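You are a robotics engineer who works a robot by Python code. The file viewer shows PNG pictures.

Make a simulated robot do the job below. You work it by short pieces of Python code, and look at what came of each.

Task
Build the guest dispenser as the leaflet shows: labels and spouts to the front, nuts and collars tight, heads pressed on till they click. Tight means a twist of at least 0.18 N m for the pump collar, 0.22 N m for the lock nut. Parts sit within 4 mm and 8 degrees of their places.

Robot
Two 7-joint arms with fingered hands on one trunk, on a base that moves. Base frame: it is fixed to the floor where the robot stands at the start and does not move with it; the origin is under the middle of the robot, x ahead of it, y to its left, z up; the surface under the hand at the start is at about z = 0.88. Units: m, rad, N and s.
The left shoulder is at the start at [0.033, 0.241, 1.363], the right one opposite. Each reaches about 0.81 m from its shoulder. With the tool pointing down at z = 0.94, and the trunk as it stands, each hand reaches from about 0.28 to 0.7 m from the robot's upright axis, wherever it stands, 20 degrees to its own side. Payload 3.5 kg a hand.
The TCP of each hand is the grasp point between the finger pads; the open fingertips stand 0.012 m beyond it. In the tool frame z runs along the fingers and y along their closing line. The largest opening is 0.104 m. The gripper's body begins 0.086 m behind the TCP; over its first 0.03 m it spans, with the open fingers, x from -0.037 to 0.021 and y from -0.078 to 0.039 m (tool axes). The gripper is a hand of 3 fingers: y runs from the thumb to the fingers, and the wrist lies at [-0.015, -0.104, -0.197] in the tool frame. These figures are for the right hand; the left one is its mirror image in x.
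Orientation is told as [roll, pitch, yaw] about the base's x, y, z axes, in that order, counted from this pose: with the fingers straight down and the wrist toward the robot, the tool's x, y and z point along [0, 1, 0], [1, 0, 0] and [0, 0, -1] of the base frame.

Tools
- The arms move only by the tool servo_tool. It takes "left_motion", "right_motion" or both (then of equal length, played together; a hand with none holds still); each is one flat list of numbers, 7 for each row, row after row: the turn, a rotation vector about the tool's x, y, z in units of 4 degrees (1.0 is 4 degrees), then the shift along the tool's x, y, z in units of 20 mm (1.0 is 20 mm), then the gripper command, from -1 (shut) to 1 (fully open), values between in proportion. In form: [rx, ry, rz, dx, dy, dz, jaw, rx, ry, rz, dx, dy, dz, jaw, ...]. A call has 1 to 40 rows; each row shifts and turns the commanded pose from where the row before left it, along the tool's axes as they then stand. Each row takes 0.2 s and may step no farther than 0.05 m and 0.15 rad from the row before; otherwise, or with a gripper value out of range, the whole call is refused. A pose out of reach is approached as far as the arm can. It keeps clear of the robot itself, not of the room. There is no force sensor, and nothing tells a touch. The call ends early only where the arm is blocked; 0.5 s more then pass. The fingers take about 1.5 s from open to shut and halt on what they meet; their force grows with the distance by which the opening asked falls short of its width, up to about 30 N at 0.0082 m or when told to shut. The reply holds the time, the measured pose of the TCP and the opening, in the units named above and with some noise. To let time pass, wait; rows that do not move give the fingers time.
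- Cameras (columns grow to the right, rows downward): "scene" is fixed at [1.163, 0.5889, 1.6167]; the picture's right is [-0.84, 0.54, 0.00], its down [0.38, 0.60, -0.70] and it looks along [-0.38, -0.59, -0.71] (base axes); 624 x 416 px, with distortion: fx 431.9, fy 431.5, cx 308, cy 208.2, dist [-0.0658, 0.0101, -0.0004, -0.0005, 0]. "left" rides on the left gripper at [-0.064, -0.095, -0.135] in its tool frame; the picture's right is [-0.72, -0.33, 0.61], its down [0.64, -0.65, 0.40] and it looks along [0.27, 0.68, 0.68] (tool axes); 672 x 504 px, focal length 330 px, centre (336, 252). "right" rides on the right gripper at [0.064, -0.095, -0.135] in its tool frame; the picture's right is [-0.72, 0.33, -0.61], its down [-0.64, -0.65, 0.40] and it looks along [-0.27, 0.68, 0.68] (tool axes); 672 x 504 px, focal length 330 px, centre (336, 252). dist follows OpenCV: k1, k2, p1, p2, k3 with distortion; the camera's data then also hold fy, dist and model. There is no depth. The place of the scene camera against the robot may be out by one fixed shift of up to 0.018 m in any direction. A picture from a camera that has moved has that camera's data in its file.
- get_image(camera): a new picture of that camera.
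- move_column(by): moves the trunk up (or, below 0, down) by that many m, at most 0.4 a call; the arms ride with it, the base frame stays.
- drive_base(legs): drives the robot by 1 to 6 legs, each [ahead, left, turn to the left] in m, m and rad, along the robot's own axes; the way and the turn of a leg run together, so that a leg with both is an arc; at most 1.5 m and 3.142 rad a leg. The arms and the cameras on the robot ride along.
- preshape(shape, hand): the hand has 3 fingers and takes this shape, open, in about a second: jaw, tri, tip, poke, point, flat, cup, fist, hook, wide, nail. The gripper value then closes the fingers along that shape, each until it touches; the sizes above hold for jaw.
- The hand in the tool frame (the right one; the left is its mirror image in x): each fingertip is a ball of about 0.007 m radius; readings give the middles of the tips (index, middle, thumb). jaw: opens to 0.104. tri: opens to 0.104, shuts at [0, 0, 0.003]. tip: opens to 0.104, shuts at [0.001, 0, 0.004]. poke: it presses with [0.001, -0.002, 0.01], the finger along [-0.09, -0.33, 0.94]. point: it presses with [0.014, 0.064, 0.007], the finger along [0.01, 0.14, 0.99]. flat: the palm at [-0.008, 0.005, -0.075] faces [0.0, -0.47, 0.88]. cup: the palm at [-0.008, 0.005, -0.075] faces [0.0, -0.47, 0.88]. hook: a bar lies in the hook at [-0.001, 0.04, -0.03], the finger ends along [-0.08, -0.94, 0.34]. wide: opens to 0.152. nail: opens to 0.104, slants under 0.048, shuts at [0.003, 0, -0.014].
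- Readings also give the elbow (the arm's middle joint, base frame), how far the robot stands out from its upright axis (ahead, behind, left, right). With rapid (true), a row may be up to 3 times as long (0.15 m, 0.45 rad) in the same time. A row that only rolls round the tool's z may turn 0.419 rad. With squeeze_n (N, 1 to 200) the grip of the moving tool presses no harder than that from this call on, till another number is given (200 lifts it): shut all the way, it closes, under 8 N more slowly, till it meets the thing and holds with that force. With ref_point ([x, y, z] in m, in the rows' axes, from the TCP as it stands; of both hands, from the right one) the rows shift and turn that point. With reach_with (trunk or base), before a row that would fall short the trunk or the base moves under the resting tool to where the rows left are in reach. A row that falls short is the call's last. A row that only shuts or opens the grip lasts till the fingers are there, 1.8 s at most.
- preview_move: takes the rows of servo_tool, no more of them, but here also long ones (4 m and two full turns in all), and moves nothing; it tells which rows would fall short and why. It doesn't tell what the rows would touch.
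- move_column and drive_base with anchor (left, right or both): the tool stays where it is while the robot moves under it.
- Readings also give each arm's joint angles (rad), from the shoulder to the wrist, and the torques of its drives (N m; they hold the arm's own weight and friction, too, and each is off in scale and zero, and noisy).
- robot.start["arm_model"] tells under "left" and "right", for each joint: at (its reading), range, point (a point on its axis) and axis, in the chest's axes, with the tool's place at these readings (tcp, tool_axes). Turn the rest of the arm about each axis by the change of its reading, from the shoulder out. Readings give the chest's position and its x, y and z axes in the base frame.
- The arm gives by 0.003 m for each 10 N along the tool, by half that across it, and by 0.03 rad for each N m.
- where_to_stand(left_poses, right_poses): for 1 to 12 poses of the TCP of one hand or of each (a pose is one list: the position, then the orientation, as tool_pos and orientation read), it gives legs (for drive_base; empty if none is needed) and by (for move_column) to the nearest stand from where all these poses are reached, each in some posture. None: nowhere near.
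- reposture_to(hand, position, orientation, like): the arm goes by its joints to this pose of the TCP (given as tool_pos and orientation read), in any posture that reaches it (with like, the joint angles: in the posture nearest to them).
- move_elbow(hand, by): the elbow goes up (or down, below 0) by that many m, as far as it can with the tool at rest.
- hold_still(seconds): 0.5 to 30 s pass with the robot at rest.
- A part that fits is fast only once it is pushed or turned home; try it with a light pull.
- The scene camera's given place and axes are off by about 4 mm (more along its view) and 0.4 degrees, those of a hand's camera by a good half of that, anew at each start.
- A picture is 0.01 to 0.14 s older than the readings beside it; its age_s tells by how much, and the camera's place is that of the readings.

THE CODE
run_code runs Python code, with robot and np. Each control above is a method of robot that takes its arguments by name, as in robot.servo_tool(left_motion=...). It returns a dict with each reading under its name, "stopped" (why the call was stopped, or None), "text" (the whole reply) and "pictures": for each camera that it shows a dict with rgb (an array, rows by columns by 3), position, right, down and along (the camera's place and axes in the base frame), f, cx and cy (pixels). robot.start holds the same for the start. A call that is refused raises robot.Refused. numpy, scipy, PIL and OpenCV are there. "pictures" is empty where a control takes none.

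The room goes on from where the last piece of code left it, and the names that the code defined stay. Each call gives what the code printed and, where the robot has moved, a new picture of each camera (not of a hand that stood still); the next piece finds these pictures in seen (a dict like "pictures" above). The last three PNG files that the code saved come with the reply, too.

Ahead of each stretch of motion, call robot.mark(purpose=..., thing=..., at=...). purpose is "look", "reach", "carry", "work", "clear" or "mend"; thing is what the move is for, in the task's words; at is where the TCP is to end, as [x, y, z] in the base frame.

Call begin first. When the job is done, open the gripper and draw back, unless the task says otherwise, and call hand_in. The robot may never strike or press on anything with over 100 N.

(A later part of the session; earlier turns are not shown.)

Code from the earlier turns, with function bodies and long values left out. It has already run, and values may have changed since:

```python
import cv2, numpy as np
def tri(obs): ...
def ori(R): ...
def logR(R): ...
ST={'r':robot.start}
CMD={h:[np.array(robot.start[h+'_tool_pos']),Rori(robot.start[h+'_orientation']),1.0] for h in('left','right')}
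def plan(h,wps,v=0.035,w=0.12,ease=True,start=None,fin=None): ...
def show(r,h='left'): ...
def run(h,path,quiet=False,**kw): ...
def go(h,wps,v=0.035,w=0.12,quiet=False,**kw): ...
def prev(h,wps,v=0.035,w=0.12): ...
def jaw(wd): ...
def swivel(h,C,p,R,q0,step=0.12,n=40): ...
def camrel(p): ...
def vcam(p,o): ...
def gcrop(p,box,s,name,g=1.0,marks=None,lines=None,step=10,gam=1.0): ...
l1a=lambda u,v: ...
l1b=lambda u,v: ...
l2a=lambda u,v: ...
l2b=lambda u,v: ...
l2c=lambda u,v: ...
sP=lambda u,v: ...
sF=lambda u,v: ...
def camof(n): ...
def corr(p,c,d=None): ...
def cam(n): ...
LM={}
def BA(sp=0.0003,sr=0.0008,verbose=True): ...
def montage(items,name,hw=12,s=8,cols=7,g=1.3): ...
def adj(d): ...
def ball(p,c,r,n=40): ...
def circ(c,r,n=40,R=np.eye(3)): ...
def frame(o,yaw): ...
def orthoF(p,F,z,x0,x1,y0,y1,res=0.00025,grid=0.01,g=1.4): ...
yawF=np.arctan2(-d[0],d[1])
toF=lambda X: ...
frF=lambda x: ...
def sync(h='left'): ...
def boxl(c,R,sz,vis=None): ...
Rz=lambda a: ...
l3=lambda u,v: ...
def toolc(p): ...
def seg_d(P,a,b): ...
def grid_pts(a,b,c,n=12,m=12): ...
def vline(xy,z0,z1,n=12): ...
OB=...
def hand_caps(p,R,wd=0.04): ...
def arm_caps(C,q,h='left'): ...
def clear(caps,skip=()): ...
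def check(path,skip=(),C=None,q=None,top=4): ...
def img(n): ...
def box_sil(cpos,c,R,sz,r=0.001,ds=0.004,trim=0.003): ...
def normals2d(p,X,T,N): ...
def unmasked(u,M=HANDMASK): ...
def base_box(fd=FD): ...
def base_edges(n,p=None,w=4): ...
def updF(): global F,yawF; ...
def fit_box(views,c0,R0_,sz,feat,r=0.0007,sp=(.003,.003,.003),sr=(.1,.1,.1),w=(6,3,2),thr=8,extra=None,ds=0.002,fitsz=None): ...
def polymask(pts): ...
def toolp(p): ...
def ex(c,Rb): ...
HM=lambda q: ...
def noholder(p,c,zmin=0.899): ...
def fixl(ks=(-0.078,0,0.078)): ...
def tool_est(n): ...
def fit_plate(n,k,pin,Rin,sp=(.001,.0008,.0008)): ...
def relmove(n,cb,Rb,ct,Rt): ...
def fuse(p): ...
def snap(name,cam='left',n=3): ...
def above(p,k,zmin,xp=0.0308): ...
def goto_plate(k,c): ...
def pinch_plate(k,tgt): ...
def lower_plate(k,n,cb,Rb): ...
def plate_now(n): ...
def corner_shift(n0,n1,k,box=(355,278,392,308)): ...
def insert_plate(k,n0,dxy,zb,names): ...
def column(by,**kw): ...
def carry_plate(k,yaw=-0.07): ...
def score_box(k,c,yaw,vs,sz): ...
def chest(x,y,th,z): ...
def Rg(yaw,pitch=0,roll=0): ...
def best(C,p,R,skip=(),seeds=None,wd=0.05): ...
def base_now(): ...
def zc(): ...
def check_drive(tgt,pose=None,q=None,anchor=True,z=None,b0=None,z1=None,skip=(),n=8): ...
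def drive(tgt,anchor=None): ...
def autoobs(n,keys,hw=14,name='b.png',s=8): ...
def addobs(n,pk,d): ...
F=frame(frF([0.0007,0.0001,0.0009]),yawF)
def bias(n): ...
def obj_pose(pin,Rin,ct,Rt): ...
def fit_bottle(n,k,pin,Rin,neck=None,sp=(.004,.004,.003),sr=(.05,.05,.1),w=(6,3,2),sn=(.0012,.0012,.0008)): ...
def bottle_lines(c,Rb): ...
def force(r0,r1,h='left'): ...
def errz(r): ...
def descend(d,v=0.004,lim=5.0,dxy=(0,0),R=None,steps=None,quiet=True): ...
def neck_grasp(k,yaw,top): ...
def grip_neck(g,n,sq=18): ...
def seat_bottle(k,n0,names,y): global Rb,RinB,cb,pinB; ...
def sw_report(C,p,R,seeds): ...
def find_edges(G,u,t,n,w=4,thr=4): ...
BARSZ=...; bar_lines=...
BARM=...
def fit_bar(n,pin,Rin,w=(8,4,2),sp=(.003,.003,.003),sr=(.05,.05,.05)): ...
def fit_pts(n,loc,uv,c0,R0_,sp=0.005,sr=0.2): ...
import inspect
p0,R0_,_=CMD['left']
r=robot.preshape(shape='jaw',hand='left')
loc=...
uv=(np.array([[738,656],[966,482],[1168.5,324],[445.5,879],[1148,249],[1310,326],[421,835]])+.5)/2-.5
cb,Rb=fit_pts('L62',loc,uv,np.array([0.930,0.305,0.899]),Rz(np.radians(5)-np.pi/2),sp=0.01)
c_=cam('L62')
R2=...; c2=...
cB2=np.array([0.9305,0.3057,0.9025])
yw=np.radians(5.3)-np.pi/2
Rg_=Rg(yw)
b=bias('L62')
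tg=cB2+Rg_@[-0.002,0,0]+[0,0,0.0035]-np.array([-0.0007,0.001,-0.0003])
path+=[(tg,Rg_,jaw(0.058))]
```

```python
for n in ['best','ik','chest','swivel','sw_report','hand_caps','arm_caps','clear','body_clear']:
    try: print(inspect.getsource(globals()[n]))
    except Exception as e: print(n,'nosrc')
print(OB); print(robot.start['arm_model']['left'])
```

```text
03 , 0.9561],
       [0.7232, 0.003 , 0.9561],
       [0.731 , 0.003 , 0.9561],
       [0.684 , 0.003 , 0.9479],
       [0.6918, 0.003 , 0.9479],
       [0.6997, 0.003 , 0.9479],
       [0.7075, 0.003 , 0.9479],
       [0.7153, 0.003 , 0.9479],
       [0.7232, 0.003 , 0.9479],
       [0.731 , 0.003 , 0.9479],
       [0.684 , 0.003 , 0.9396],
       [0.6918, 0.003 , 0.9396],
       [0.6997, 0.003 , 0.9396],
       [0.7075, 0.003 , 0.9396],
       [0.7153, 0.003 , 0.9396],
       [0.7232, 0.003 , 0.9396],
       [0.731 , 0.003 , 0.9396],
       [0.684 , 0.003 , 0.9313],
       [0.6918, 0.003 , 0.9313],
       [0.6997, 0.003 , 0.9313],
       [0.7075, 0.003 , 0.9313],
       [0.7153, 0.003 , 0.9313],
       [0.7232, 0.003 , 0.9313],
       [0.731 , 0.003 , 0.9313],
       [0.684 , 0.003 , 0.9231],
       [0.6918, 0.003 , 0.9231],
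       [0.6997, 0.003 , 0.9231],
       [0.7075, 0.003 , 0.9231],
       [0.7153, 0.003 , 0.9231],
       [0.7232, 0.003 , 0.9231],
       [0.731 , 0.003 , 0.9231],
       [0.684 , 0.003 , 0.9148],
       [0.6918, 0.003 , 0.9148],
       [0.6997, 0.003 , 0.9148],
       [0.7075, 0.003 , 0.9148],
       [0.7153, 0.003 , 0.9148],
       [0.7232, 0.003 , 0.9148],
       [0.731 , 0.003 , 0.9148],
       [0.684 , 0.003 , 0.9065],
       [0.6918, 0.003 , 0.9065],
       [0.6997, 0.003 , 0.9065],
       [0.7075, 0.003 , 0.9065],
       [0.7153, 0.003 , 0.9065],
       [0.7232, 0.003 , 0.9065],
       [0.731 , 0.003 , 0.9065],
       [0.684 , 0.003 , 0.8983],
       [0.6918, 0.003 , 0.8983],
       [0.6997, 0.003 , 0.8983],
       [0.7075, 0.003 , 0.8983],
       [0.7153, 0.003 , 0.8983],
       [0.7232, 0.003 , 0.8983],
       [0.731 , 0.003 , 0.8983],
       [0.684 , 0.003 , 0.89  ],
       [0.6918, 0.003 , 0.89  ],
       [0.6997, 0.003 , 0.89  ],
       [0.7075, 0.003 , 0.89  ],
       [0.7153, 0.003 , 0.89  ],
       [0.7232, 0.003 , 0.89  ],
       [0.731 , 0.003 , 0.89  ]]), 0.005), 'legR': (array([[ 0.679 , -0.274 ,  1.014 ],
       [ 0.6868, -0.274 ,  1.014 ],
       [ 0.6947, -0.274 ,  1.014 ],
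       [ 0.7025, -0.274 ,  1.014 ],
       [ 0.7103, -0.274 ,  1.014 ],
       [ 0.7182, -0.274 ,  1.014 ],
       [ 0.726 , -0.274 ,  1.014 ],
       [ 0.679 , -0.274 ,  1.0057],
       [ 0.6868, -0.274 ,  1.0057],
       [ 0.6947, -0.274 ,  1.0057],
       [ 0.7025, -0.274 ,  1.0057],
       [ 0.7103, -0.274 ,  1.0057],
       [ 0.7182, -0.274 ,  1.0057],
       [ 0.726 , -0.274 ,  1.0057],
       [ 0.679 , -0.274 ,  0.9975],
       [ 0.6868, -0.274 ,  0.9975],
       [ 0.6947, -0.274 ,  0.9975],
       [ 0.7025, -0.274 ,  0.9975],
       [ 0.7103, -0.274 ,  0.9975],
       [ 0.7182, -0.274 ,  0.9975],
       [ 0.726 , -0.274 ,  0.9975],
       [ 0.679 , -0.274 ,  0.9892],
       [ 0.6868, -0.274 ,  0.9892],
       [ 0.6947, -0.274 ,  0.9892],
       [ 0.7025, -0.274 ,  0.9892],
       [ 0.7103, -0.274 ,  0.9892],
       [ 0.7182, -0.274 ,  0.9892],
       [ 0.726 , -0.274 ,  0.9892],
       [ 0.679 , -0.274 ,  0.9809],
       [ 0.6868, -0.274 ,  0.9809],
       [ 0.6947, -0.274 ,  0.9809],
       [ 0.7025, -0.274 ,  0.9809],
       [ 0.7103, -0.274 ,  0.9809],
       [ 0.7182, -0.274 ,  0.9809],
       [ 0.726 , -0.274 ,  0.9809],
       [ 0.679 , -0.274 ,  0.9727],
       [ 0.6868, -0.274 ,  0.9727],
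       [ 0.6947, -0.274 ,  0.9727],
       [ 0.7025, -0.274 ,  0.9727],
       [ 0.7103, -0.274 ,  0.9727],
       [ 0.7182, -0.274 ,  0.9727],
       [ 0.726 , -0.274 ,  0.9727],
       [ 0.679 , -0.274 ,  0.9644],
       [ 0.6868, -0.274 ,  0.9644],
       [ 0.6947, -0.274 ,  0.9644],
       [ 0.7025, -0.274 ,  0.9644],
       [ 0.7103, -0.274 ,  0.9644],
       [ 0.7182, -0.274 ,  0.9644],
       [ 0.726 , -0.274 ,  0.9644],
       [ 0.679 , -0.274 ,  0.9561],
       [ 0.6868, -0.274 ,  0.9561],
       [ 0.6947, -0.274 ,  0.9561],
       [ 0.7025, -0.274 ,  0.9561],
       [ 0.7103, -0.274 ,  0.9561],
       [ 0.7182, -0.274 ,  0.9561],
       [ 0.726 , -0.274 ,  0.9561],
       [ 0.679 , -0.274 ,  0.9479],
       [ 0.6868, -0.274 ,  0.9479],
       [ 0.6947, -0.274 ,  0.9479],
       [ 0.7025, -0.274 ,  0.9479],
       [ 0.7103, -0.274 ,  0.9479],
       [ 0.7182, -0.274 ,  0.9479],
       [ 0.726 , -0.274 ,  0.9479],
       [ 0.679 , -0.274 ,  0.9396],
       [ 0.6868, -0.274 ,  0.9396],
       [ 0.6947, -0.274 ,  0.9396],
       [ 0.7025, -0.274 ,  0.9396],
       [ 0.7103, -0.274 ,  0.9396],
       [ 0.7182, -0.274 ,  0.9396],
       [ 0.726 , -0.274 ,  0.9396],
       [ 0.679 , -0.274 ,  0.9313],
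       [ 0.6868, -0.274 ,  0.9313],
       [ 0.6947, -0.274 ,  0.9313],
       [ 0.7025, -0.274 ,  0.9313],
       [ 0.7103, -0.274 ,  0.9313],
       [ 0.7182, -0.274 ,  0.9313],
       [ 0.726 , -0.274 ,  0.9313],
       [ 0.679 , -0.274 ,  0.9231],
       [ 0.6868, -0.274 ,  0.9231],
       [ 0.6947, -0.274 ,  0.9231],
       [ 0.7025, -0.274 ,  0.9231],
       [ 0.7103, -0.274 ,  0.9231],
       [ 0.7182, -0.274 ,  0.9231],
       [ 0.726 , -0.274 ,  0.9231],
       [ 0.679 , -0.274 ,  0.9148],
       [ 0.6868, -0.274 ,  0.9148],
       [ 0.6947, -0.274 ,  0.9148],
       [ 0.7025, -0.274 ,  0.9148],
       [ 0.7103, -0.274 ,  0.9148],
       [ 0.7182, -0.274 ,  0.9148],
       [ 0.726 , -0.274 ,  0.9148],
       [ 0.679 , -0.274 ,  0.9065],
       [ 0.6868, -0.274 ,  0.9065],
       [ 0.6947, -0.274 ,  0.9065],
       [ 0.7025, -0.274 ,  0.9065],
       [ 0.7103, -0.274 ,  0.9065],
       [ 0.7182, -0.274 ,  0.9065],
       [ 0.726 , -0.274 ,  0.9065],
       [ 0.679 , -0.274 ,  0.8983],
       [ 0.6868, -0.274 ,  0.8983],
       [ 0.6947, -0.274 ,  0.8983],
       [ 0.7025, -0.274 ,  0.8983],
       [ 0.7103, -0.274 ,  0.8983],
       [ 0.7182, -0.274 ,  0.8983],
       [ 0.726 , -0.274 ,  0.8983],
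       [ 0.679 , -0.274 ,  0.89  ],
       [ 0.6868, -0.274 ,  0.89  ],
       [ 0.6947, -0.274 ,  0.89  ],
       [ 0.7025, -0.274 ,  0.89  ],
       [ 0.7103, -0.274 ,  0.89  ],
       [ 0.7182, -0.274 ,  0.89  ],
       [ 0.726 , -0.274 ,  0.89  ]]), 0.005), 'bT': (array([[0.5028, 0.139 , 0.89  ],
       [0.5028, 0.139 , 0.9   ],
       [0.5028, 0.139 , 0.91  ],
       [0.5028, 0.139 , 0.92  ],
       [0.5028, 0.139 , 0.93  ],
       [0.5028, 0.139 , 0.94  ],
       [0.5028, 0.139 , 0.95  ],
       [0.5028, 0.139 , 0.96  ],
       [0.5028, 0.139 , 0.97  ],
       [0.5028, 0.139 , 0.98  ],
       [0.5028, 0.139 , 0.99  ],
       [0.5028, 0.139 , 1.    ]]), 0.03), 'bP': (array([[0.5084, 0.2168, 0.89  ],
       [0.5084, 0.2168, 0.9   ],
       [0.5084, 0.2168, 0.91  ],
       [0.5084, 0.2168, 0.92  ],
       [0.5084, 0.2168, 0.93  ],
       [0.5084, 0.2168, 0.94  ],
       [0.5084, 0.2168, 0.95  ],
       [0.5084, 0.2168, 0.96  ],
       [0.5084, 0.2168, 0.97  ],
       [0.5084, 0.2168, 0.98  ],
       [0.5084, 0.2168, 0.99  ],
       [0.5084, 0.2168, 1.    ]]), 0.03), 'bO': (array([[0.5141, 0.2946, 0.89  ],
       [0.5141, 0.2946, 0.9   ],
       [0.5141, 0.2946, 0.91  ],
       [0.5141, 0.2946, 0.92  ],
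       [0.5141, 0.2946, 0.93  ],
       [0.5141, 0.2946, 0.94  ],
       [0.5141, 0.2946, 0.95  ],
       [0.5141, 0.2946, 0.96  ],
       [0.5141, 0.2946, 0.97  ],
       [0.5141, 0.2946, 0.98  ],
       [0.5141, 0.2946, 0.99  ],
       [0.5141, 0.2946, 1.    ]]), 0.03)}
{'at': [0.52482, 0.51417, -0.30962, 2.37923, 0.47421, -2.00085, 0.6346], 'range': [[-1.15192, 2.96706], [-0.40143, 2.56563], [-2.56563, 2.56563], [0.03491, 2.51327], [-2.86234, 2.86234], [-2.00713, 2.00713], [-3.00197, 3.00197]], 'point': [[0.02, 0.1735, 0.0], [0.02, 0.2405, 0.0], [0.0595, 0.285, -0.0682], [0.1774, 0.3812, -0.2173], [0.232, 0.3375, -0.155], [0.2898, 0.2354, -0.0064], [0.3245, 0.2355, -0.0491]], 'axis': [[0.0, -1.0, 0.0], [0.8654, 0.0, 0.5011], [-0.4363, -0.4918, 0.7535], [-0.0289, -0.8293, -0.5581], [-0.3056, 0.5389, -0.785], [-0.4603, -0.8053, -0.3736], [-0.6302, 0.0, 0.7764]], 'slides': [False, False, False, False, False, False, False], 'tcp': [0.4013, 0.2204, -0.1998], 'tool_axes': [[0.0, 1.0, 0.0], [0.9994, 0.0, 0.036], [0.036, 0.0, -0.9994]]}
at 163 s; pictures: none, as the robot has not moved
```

```python
loc=[[0,0,.0025],[0,-.078,.0025],[0,-.135,.0025],[0,.135,.0025],[.0205,-.147,.0025],[-.0205,-.147,.0025]]
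uv=(np.array([[680,643],[922,454],[1139,274],[377,882],[1118,197],[1292,272]])+.5)/2-.5
cb,Rb=fit_pts('L63',loc,uv,cB2,Rz(yw),sp=0.003,sr=0.01)
t,R=toolp(cam('L63')); pinR=R.T@(cb-t); RinR=R.T@Rb; print(pinR,RinR)
print(F[0],yawF)
RT=Rz(yawF+np.pi); cT=frF([0,0,0.114+0.0025])
pT,RTt=obj_pose(pinR,RinR,cT,RT); print(pT,np.degrees(ori(RTt)))
b=base_now()
for z in (1.45,1.5,1.55,1.6):
    C=chest(*b,z); print(z,best(C,pT,RTt),best(C,pT+[0,0,0.06],RTt))
# nut screwing ranges from this stand
for nm,s in (('R',frF([0,-.135,.128])),('L',frF([0,.135,.128]))):
  for z in (1.55,1.6):
    C=chest(*b,z); print(nm,z,[(y,(lambda o:o[0] if o else None)(best(C,s,Rg(np.radians(y)),skip=('postR','postL')))) for y in range(90,-271,-30)])
print(robot.start['text'][:1500])
```

```text
pts res [-0.3 -0.1 -1.2 -1.3  1.6 -0.   0.5  0.6  0.1  0.2 -0.7  0.5]
[ 0.0022 -0.0006  0.0038] [[-0.0083  1.      0.0041]
 [ 1.      0.0083  0.0032]
 [ 0.0031  0.0041 -1.    ]]
[0.5084 0.2168 0.8887] -0.07294858721682024
[0.508  0.2191 1.0089] [  0.2353  -0.182  176.2943]
1.45 (0.38, array([-0.56,  1.75, -0.85,  2.17, -0.4 ,  0.22,  0.51]), (0.102, 'wrist', 'bP')) (0.21, array([-0.23,  1.95, -1.15,  2.34, -0.29,  0.26,  0.43]), (0.159, 'wrist', 'bP'))
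1.5 (0.55, array([-0.42,  1.53, -0.91,  2.  ,  2.25, -0.32, -2.22]), (0.102, 'wrist', 'bP')) (0.36, array([ 0.05,  1.73, -1.37,  2.19,  2.32, -0.3 , -2.23]), (0.159, 'wrist', 'bP'))
1.55 (0.62, array([-0.53,  1.3 , -0.7 ,  1.8 ,  2.  , -0.47, -2.09]), (0.102, 'wrist', 'bP')) (0.52, array([-0.36,  1.56, -0.97,  2.03,  2.26, -0.32, -2.21]), (0.159, 'wrist', 'bP'))
1.6 (0.82, array([ 0.17,  1.22, -1.54,  1.58, -0.61,  0.36,  0.62]), (0.103, 'wrist', 'bP')) (0.63, array([-0.52,  1.34, -0.71,  1.84,  2.02, -0.46, -2.07]), (0.159, 'wrist', 'bP'))
R 1.55 [(90, -0.16), (60, -0.08), (30, 0.14), (0, 0.35), (-30, 0.52), (-60, 0.5), (-90, 0.54), (-120, 0.65), (-150, 0.6), (-180, 0.45), (-210, 0.26), (-240, 0.04), (-270, -0.16)]
R 1.6 [(90, -0.16), (60, -0.08), (30, 0.14), (0, 0.35), (-30, 0.54), (-60, 0.64), (-90, 0.68), (-120, 0.7), (-150, 0.6), (-180, 0.45), (-210, 0.26), (-240, 0.04), (-270, -0.16)]
L 1.55 [(90, 0.5), (60, 0.45), (30, 0.06), (0, 0.08), (-30, 0.08), (-60, 0.11), (-90, 0.31), (-120, 0.68), (-150, 0.79), (-180, 0.53), (-210, 0.5), (-240, 0.57), (-270, 0.5)]
L 1.6 [(90, 0.62), (60, 0.44), (30, 0.16), (0, 0.08), (-30, 0.08), (-60, 0.09), (-90, 0.06), (-120, 0.17), (-150, 0.52), (-180, 0.9), (-210, 0.6), (-240, 0.66), (-270, 0.62)]
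time_s: 0.0
left_tool_pos: [0.407, 0.2205, 1.1494]
left_orientation: [0.0, 0.001, 0.002]
left_grip_width: 0.1037
left_shape: jaw
left_fingertips: [[-0.0055, 0.0578, 0.0032], [0.012, 0.0593, 0.0041], [-0.0003, -0.059, 0.0018]]
left_joint angles: [0.525, 0.515, -0.309, 2.379, 0.475, -2.0, 0.635]
left_joint torques: [8.74, 2.33, 3.14, 2.13, -0.29, 0.66, 0.11]
left_elbow: [0.1821, 0.3803, 1.1422]
right_tool_pos: [0.4505, -0.1176, 1.1356]
right_orientation: [0.0, -0.001, 0.0]
right_grip_width: 0.1038
right_shape: jaw
right_fingertips: [[0.0051, 0.0595, 0.0032], [-0.0114, 0.0593, 0.0041], [0.0005, -0.0586, 0.0019]]
right_joint angles: [0.564, 0.047, -0.431, 2.129, -0.007, -2.002, 0.431]
right_joint torques: [11.07, -1.69, 0.67, 3.02, -0.06, 0.61, -0.08]
right_elbow: [0.2082, -0.2421, 1.1129]
trunk travel left (down, up): [-0.458, 0.296]
robot x, y, heading: [-0.0017, 0.0008, 0.003]
stands out: [0.526, 0.24, 0.451, 0.308]
chest position: [0.0134, -0.0001, 1.3634]
chest axes: [[0.9994, 0.0, -0.0359], [0.0, 1.0, 0.0], [0.0359, 0.0, 0.9994]]
at 163 s; pictures: none, as the robot has not moved
```

```python
robot.mark(purpose='carry',thing='bar',at=list(pT))
go('left',[(CMD['left'][0]+[-0.003,0,0.03],None)],v=0.012,squeeze_n=20)
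snap('L64')
t,R=toolp(cam('L64'))
gcrop(cam('L64'),(0,0,672,504),2,'a.png',1.4,step=50,lines=bar_lines(t+R@pinR,R@RinR),gam=.85)
```

```text
t 163.7 stop: None | left [0.9256 0.3059 0.9367] [ 0.003  0.003 -1.479] w 0.034 | err mm [-0.6  1.4  0.4] mrad [ 3. -3. -1.]
   q [-0.874, 0.862, 1.555, 0.679, 1.62, -1.515, -1.541] tau [-6.53, 8.46, 3.9, 2.41, 0.77, 0.0, 0.13] el [0.6541, 0.3795, 1.1559] chest [0.1673, 0.2461, 1.2584]
at 164 s; pictures: scene, left, a.png
```

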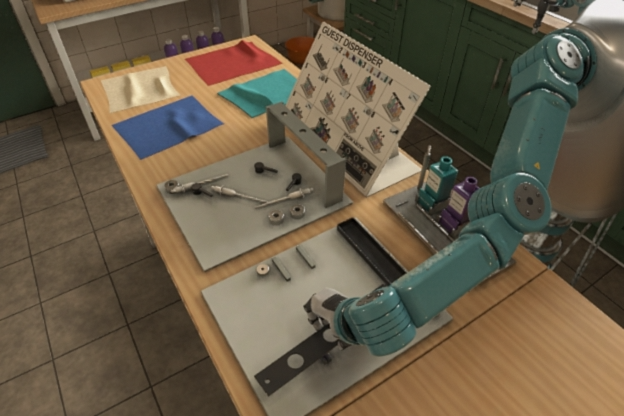

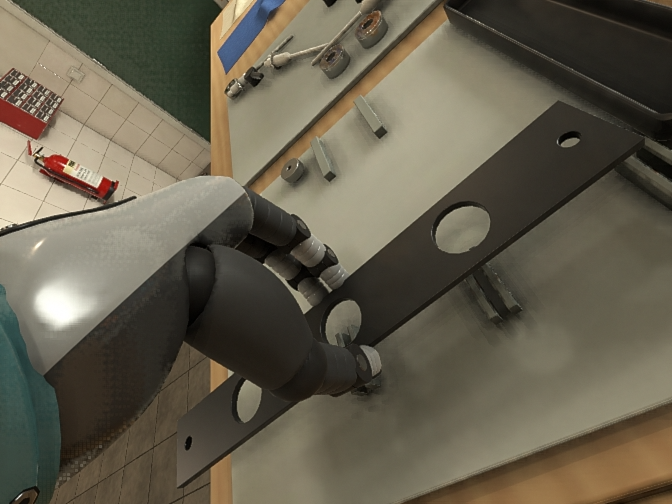

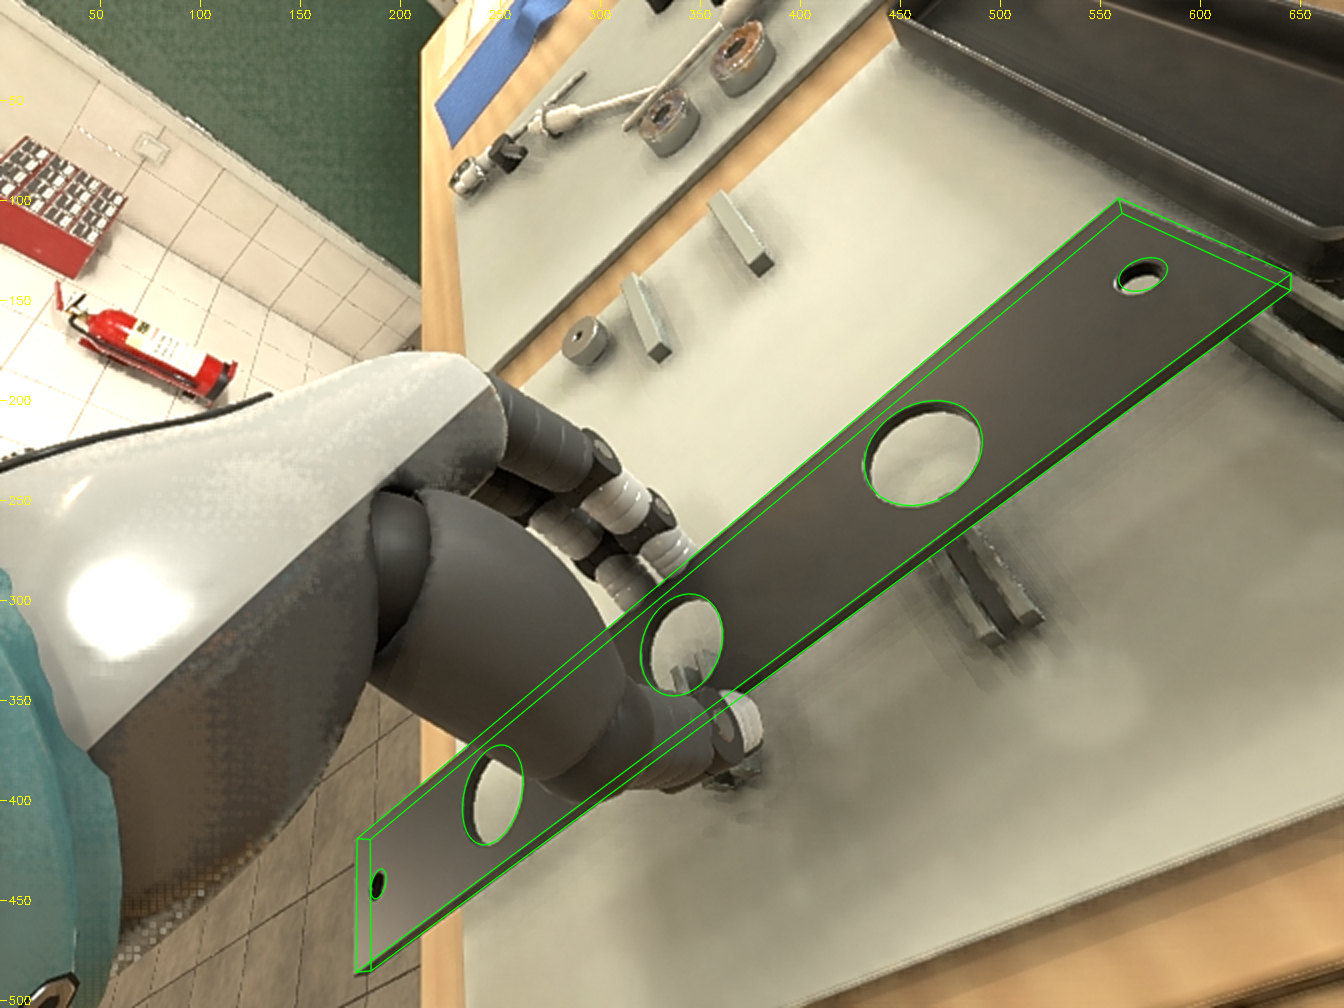

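```python
column(0.24)
sync()
print(CMD['left'][0])
p0=CMD['left'][0]
wps=[(np.r_[0.60,0.232,pT[2]+0.085],Rg(np.radians(-168))),(pT+[0.012,0,0.042],RTt)]
path=prev('left',wps,v=0.035,w=0.12); check(path)
```

```text
t 167.3 stop: None | left [0.9251 0.3054 1.1746] [-0.003 -0.005 -1.477] w 0.0341 | err mm [-1.1  0.9 -1.7] mrad [-5.  3.  1.]
   q [-0.782, 0.852, 1.627, 0.773, 1.395, -1.574, -1.461] tau [-5.79, 10.65, 3.49, 3.13, 0.82, 0.09, 0.06] el [0.6536, 0.3887, 1.3751] chest [0.1679, 0.2754, 1.4996]
   chest axes [[0.0165, -0.9998, -0.0062], [0.9999, 0.0165, -0.0001], [0.0002, -0.0062, 1.0]] right [-0.1836, -0.1878, 1.3353]
[0.9251 0.3054 1.1746]
16 rows: every row is in reach
left fingertips at the last pose, as now bent (base frame): [[0.496, 0.228, 1.047], [0.494, 0.211, 1.047], [0.547, 0.219, 1.048]]
  clearance [((0.044, 16), ('th', 'bP')), ((0.045, 16), ('idx', 'bP')), ((0.045, 16), ('mid', 'bP')), ((0.068, 16), ('idx', 'bO'))] q end [-0.75  0.23  0.68  2.11  1.18 -1.86 -1.99]
at 167 s; pictures: scene, right, left
```

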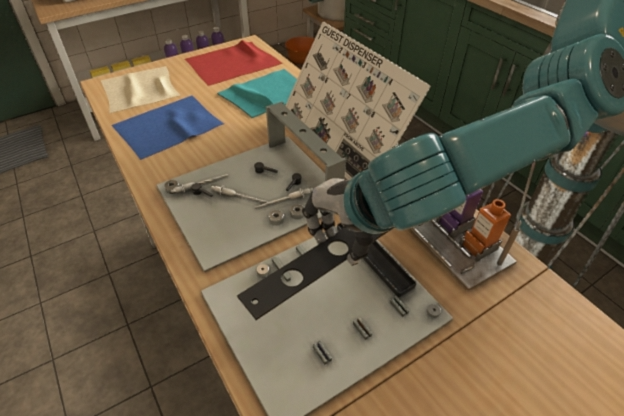

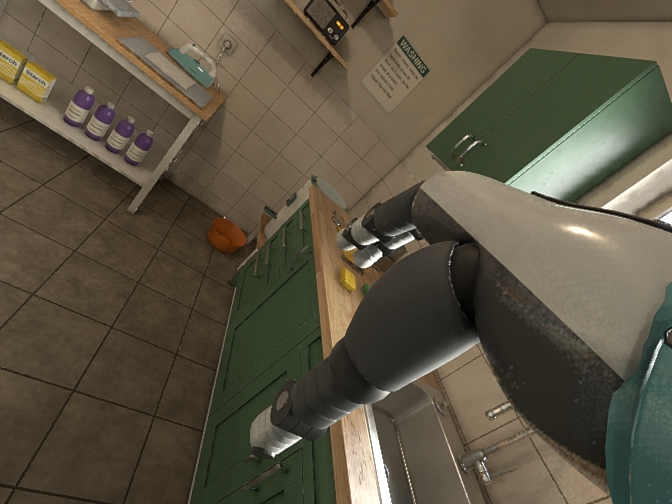

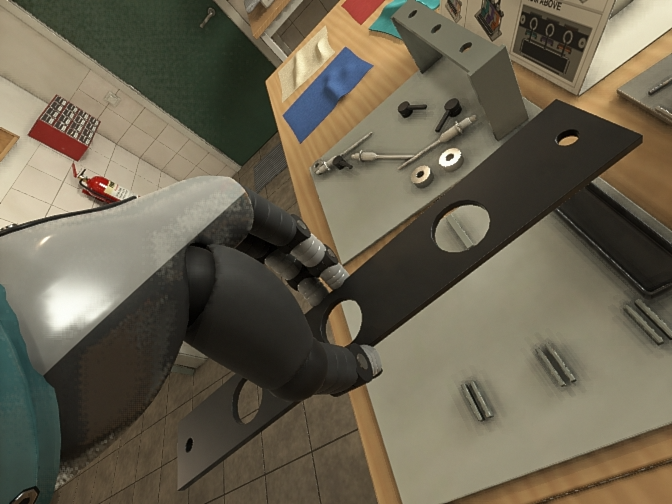

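```python
snap('L65')
wps=[(np.r_[0.60,0.232,pT[2]+0.085],Rg(np.radians(-168))),(pT+[0,0,0.040],RTt)]
path=plan('left',wps,v=0.035,w=0.12)
run('left',path)
snap('L66'); snap('S54','scene')
t,R=toolp(cam('L66'))
gcrop(cam('L66'),(0,0,672,504),2,'a.png',1.3,step=50,lines=bar_lines(t+R@pinR,R@RinR)+[(circ(frF([0,y,.136]),.0033),(255,0,0)) for y in(-.135,.135)]+[(circ(frF([0,y,.1335]),.012),(255,0,0)) for y in(-.078,0,.078)],gam=.85)
```

```text
t 171.0 stop: None | left [0.5054 0.2211 1.0485] [0.004 0.    3.074] w 0.0336 | err mm [-2.6  2.  -0.4] mrad [-0. -3. -3.]
   q [-0.838, 0.304, 0.59, 2.142, 1.227, -1.717, -1.927] tau [-3.39, 2.87, 3.1, 3.5, 0.77, -0.2, 0.12] el [0.5098, 0.4549, 1.2948] chest [0.1678, 0.2755, 1.4995]
at 171 s; pictures: scene, left, a.png
```

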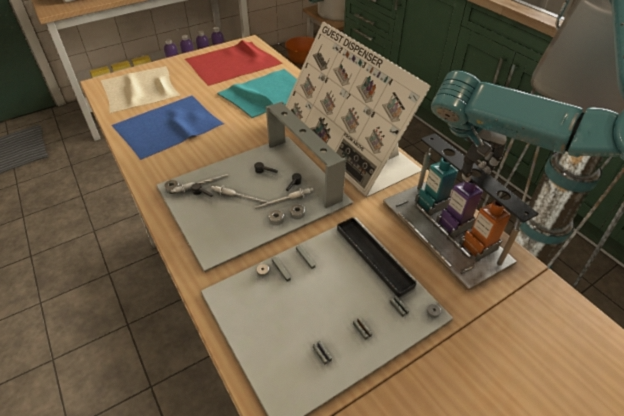

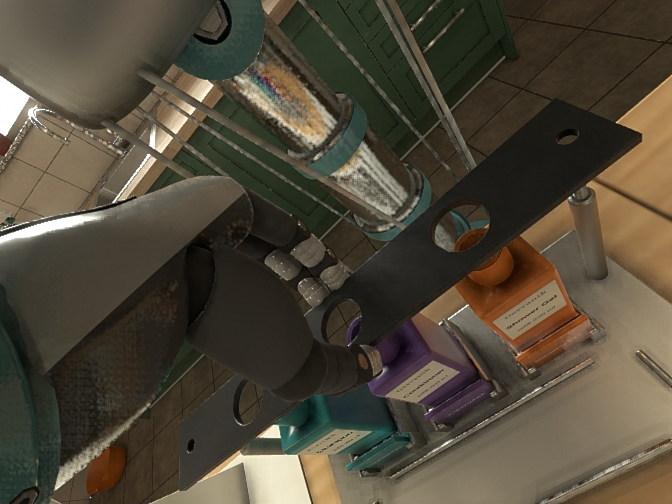

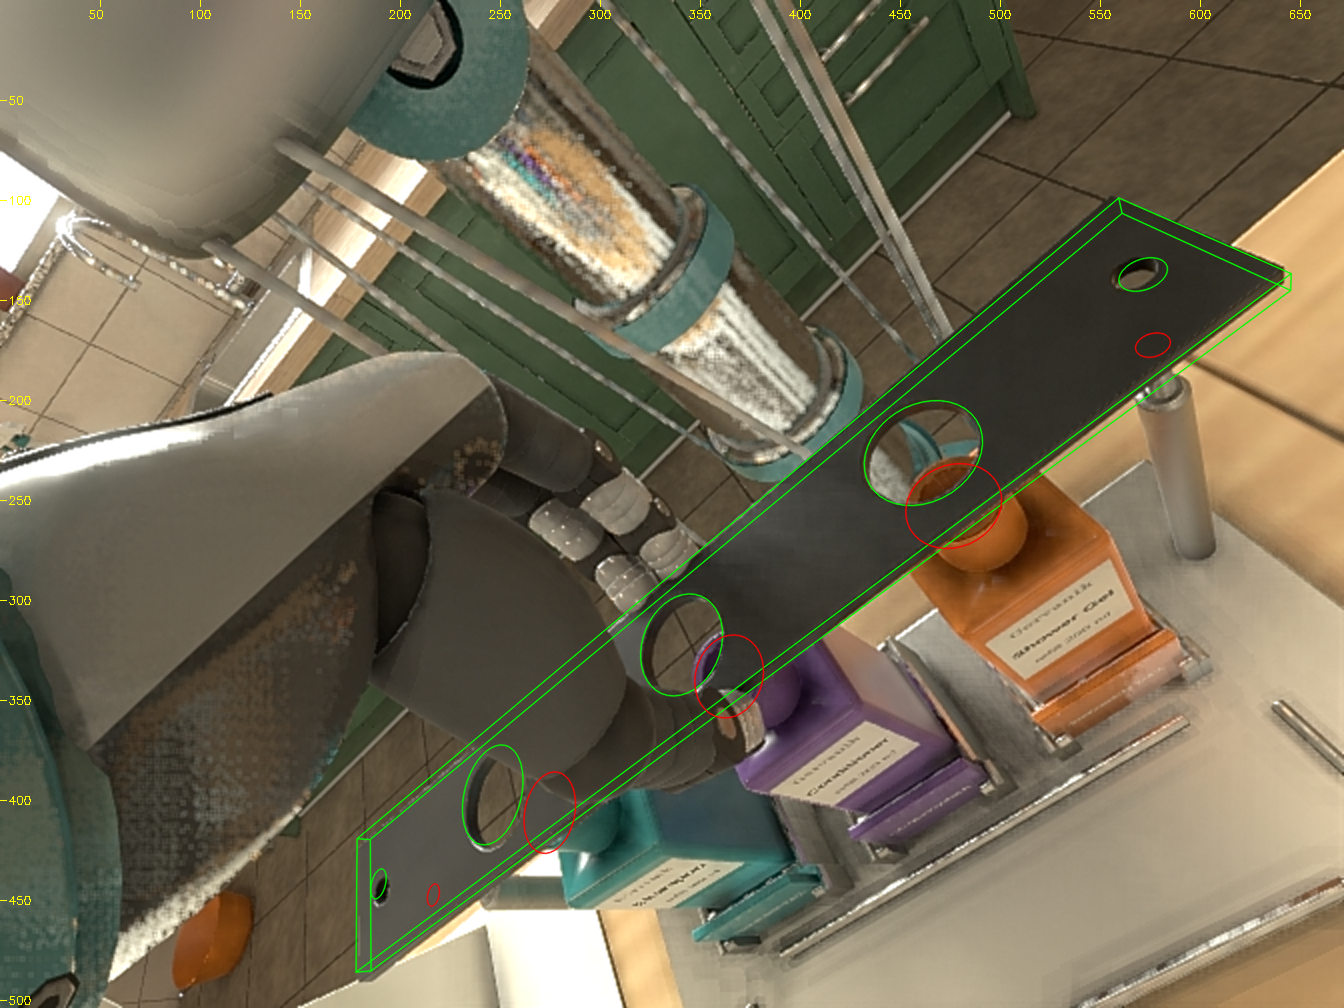

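```python
print({k:np.round(toF(v),4).tolist() for k,v in LM.items()})
gcrop(cam('L66'),(420,80,672,400),4,'a.png',1.3,lines=fixl(),gam=.85)
gcrop(cam('L66'),(160,300,440,504),4.5,'b.png',1.3,lines=fixl(),gam=.85)
```

```text
{'FR': [0.1012, -0.1492, 0.0001], 'FL': [0.1007, 0.1492, 0.0002], 'BR': [-0.0389, -0.1491, -0.0003], 'studR': [0.0004, -0.1349, 0.1358], 'barh1': [0.2787, 0.0396, 0.0042], 'barh2': [0.547, 0.0112, 0.0038], 'nut1': [0.4502, -0.0914, 0.0129], 'nut2': [0.2029, 0.1573, 0.0119], 'sh3': [0.2276, -0.4263, 0.1289], 'tealtop': [0.3939, -0.4536, 0.1337], 'purtop': [0.4374, -0.2788, 0.1332], 'ortop': [0.474, -0.2041, 0.133], 'trRnl': [0.1701, -0.1815, -0.0086], 'trLnr': [0.1941, -0.1351, -0.0083], 'col1': [0.307, -0.2082, 0.0153], 'sh1': [0.2176, -0.2461, 0.129], 'sh2': [0.2226, -0.336, 0.1289], 'studL': [-0.0006, 0.1348, 0.1357]}
at 171 s; pictures: a.png, b.png
```

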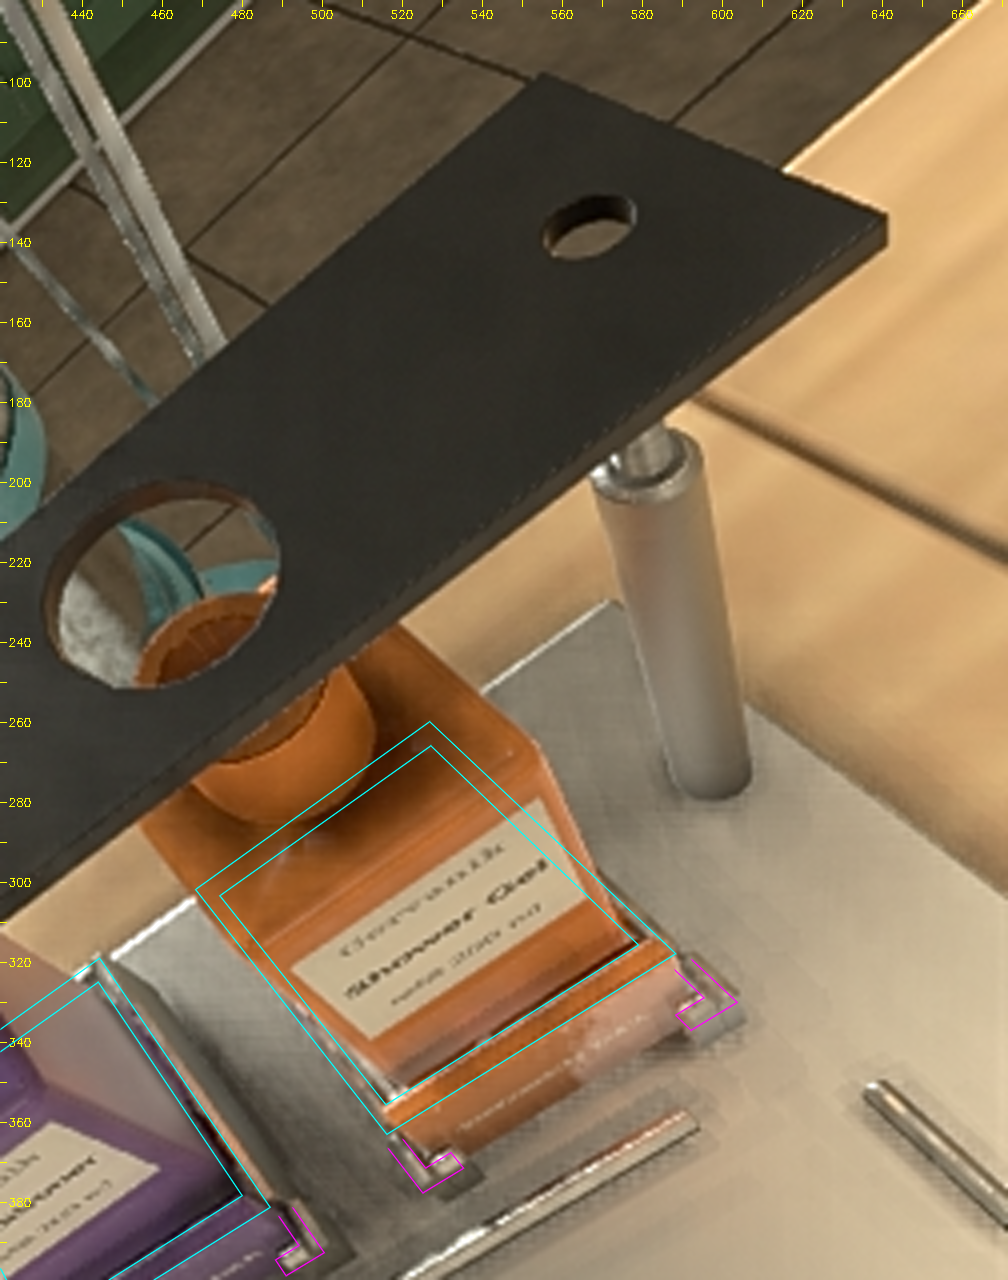

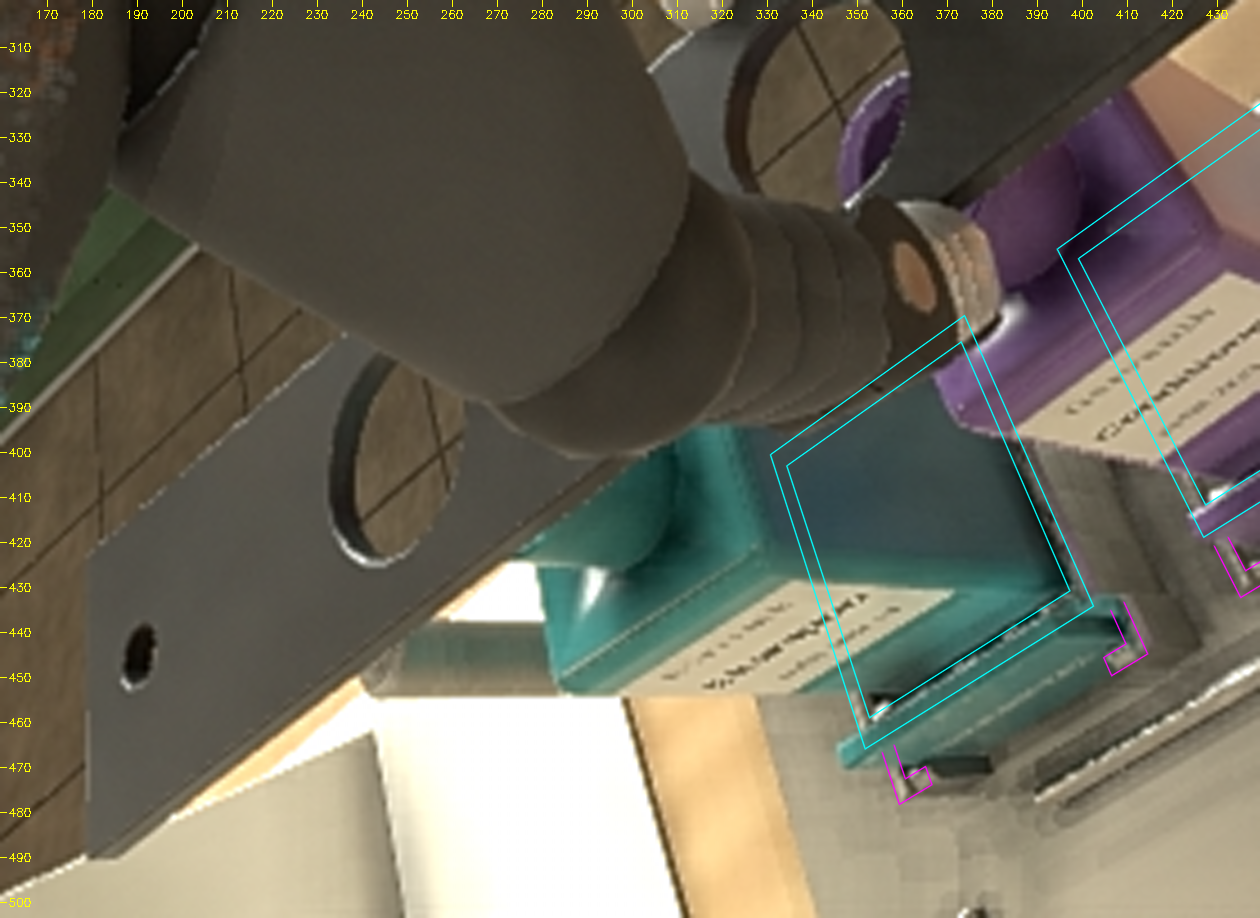

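```python
def cyl_lines(p,a,b,r,col=(255,0,0)):
    a=np.array(a);b=np.array(b);ax=(b-a)/np.linalg.norm(b-a); v=a-p['position']; s=np.cross(ax,v); s/=np.linalg.norm(s); u=np.cross(s,ax); Rm=np.c_[s,u,ax]
    return [(np.array([a+k*r*s,b+k*r*s]),col) for k in(-1,1)]+[(circ(a,r,R=Rm),col),(circ(b,r,R=Rm),col)]
def post_lines(p):
    L=[]
    for y in(-.135,.135): L+=cyl_lines(p,frF([0,y,0]),frF([0,y,.114]),.0065)+cyl_lines(p,frF([0,y,.114]),frF([0,y,.136]),.003)
    for y in(-.078,0,.078): L+=cyl_lines(p,frF([0,y,.1115]),frF([0,y,.1335]),.012)
    return L
c_=cam('L66'); t,R=toolp(c_)
loc=[[0,-.078,.0025],[0,-.135,.0025],[0,.135,.0025],[.0205,-.147,.0025],[-.0205,-.147,.0025],[-.0205,-.147,-.0025],[.0205,.147,.0025],[-.0205,.147,.0025],[0,0,.0025]]
uv=np.array([[460,225.5],[567.2,136.4],[190.6,445.5],[555.3,97.3],[641.5,133],[641.5,141],[179.3,422.5],[179.3,490],[341.3,322.5]])
cb,Rb=fit_pts('L66',loc,uv,t+R@pinR,R@RinR,sp=0.003,sr=0.05)
print(R.T@(cb-t),np.degrees(logR(RinR.T@R.T@Rb)))
print('holes in F',toF(cb+Rb@[0,-.135,0]),toF(cb+Rb@[0,.135,0]),'normal',Rb[:,2]@F[1])
gcrop(c_,(420,80,672,300),5,'a.png',1.3,lines=post_lines(c_)+bar_lines(cb,Rb),gam=.85)
gcrop(c_,(160,300,440,504),4.5,'b.png',1.3,lines=post_lines(c_)+bar_lines(cb,Rb),gam=.85)
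s_=cam('S54'); gcrop(s_,(400,120,550,290),7,'c.png',1.3,lines=post_lines(s_)+bar_lines(cb,Rb),gam=.85)
```

```text
pts res [-0.8 -0.9  0.8 -1.2 -0.  -0.1  0.1  0.7 -0.1  0.3 -0.   0.8  0.5  0.5  0.2  0.2 -0.6 -0.5]
[ 0.0021 -0.0011  0.0044] [-0.1958  0.5509  0.9027]
holes in F [-0.0034  0.1373  0.1553] [ 0.0002 -0.1326  0.1544] normal [-0.0118 -0.0033  0.9999]
at 171 s; pictures: a.png, b.png, c.png
```

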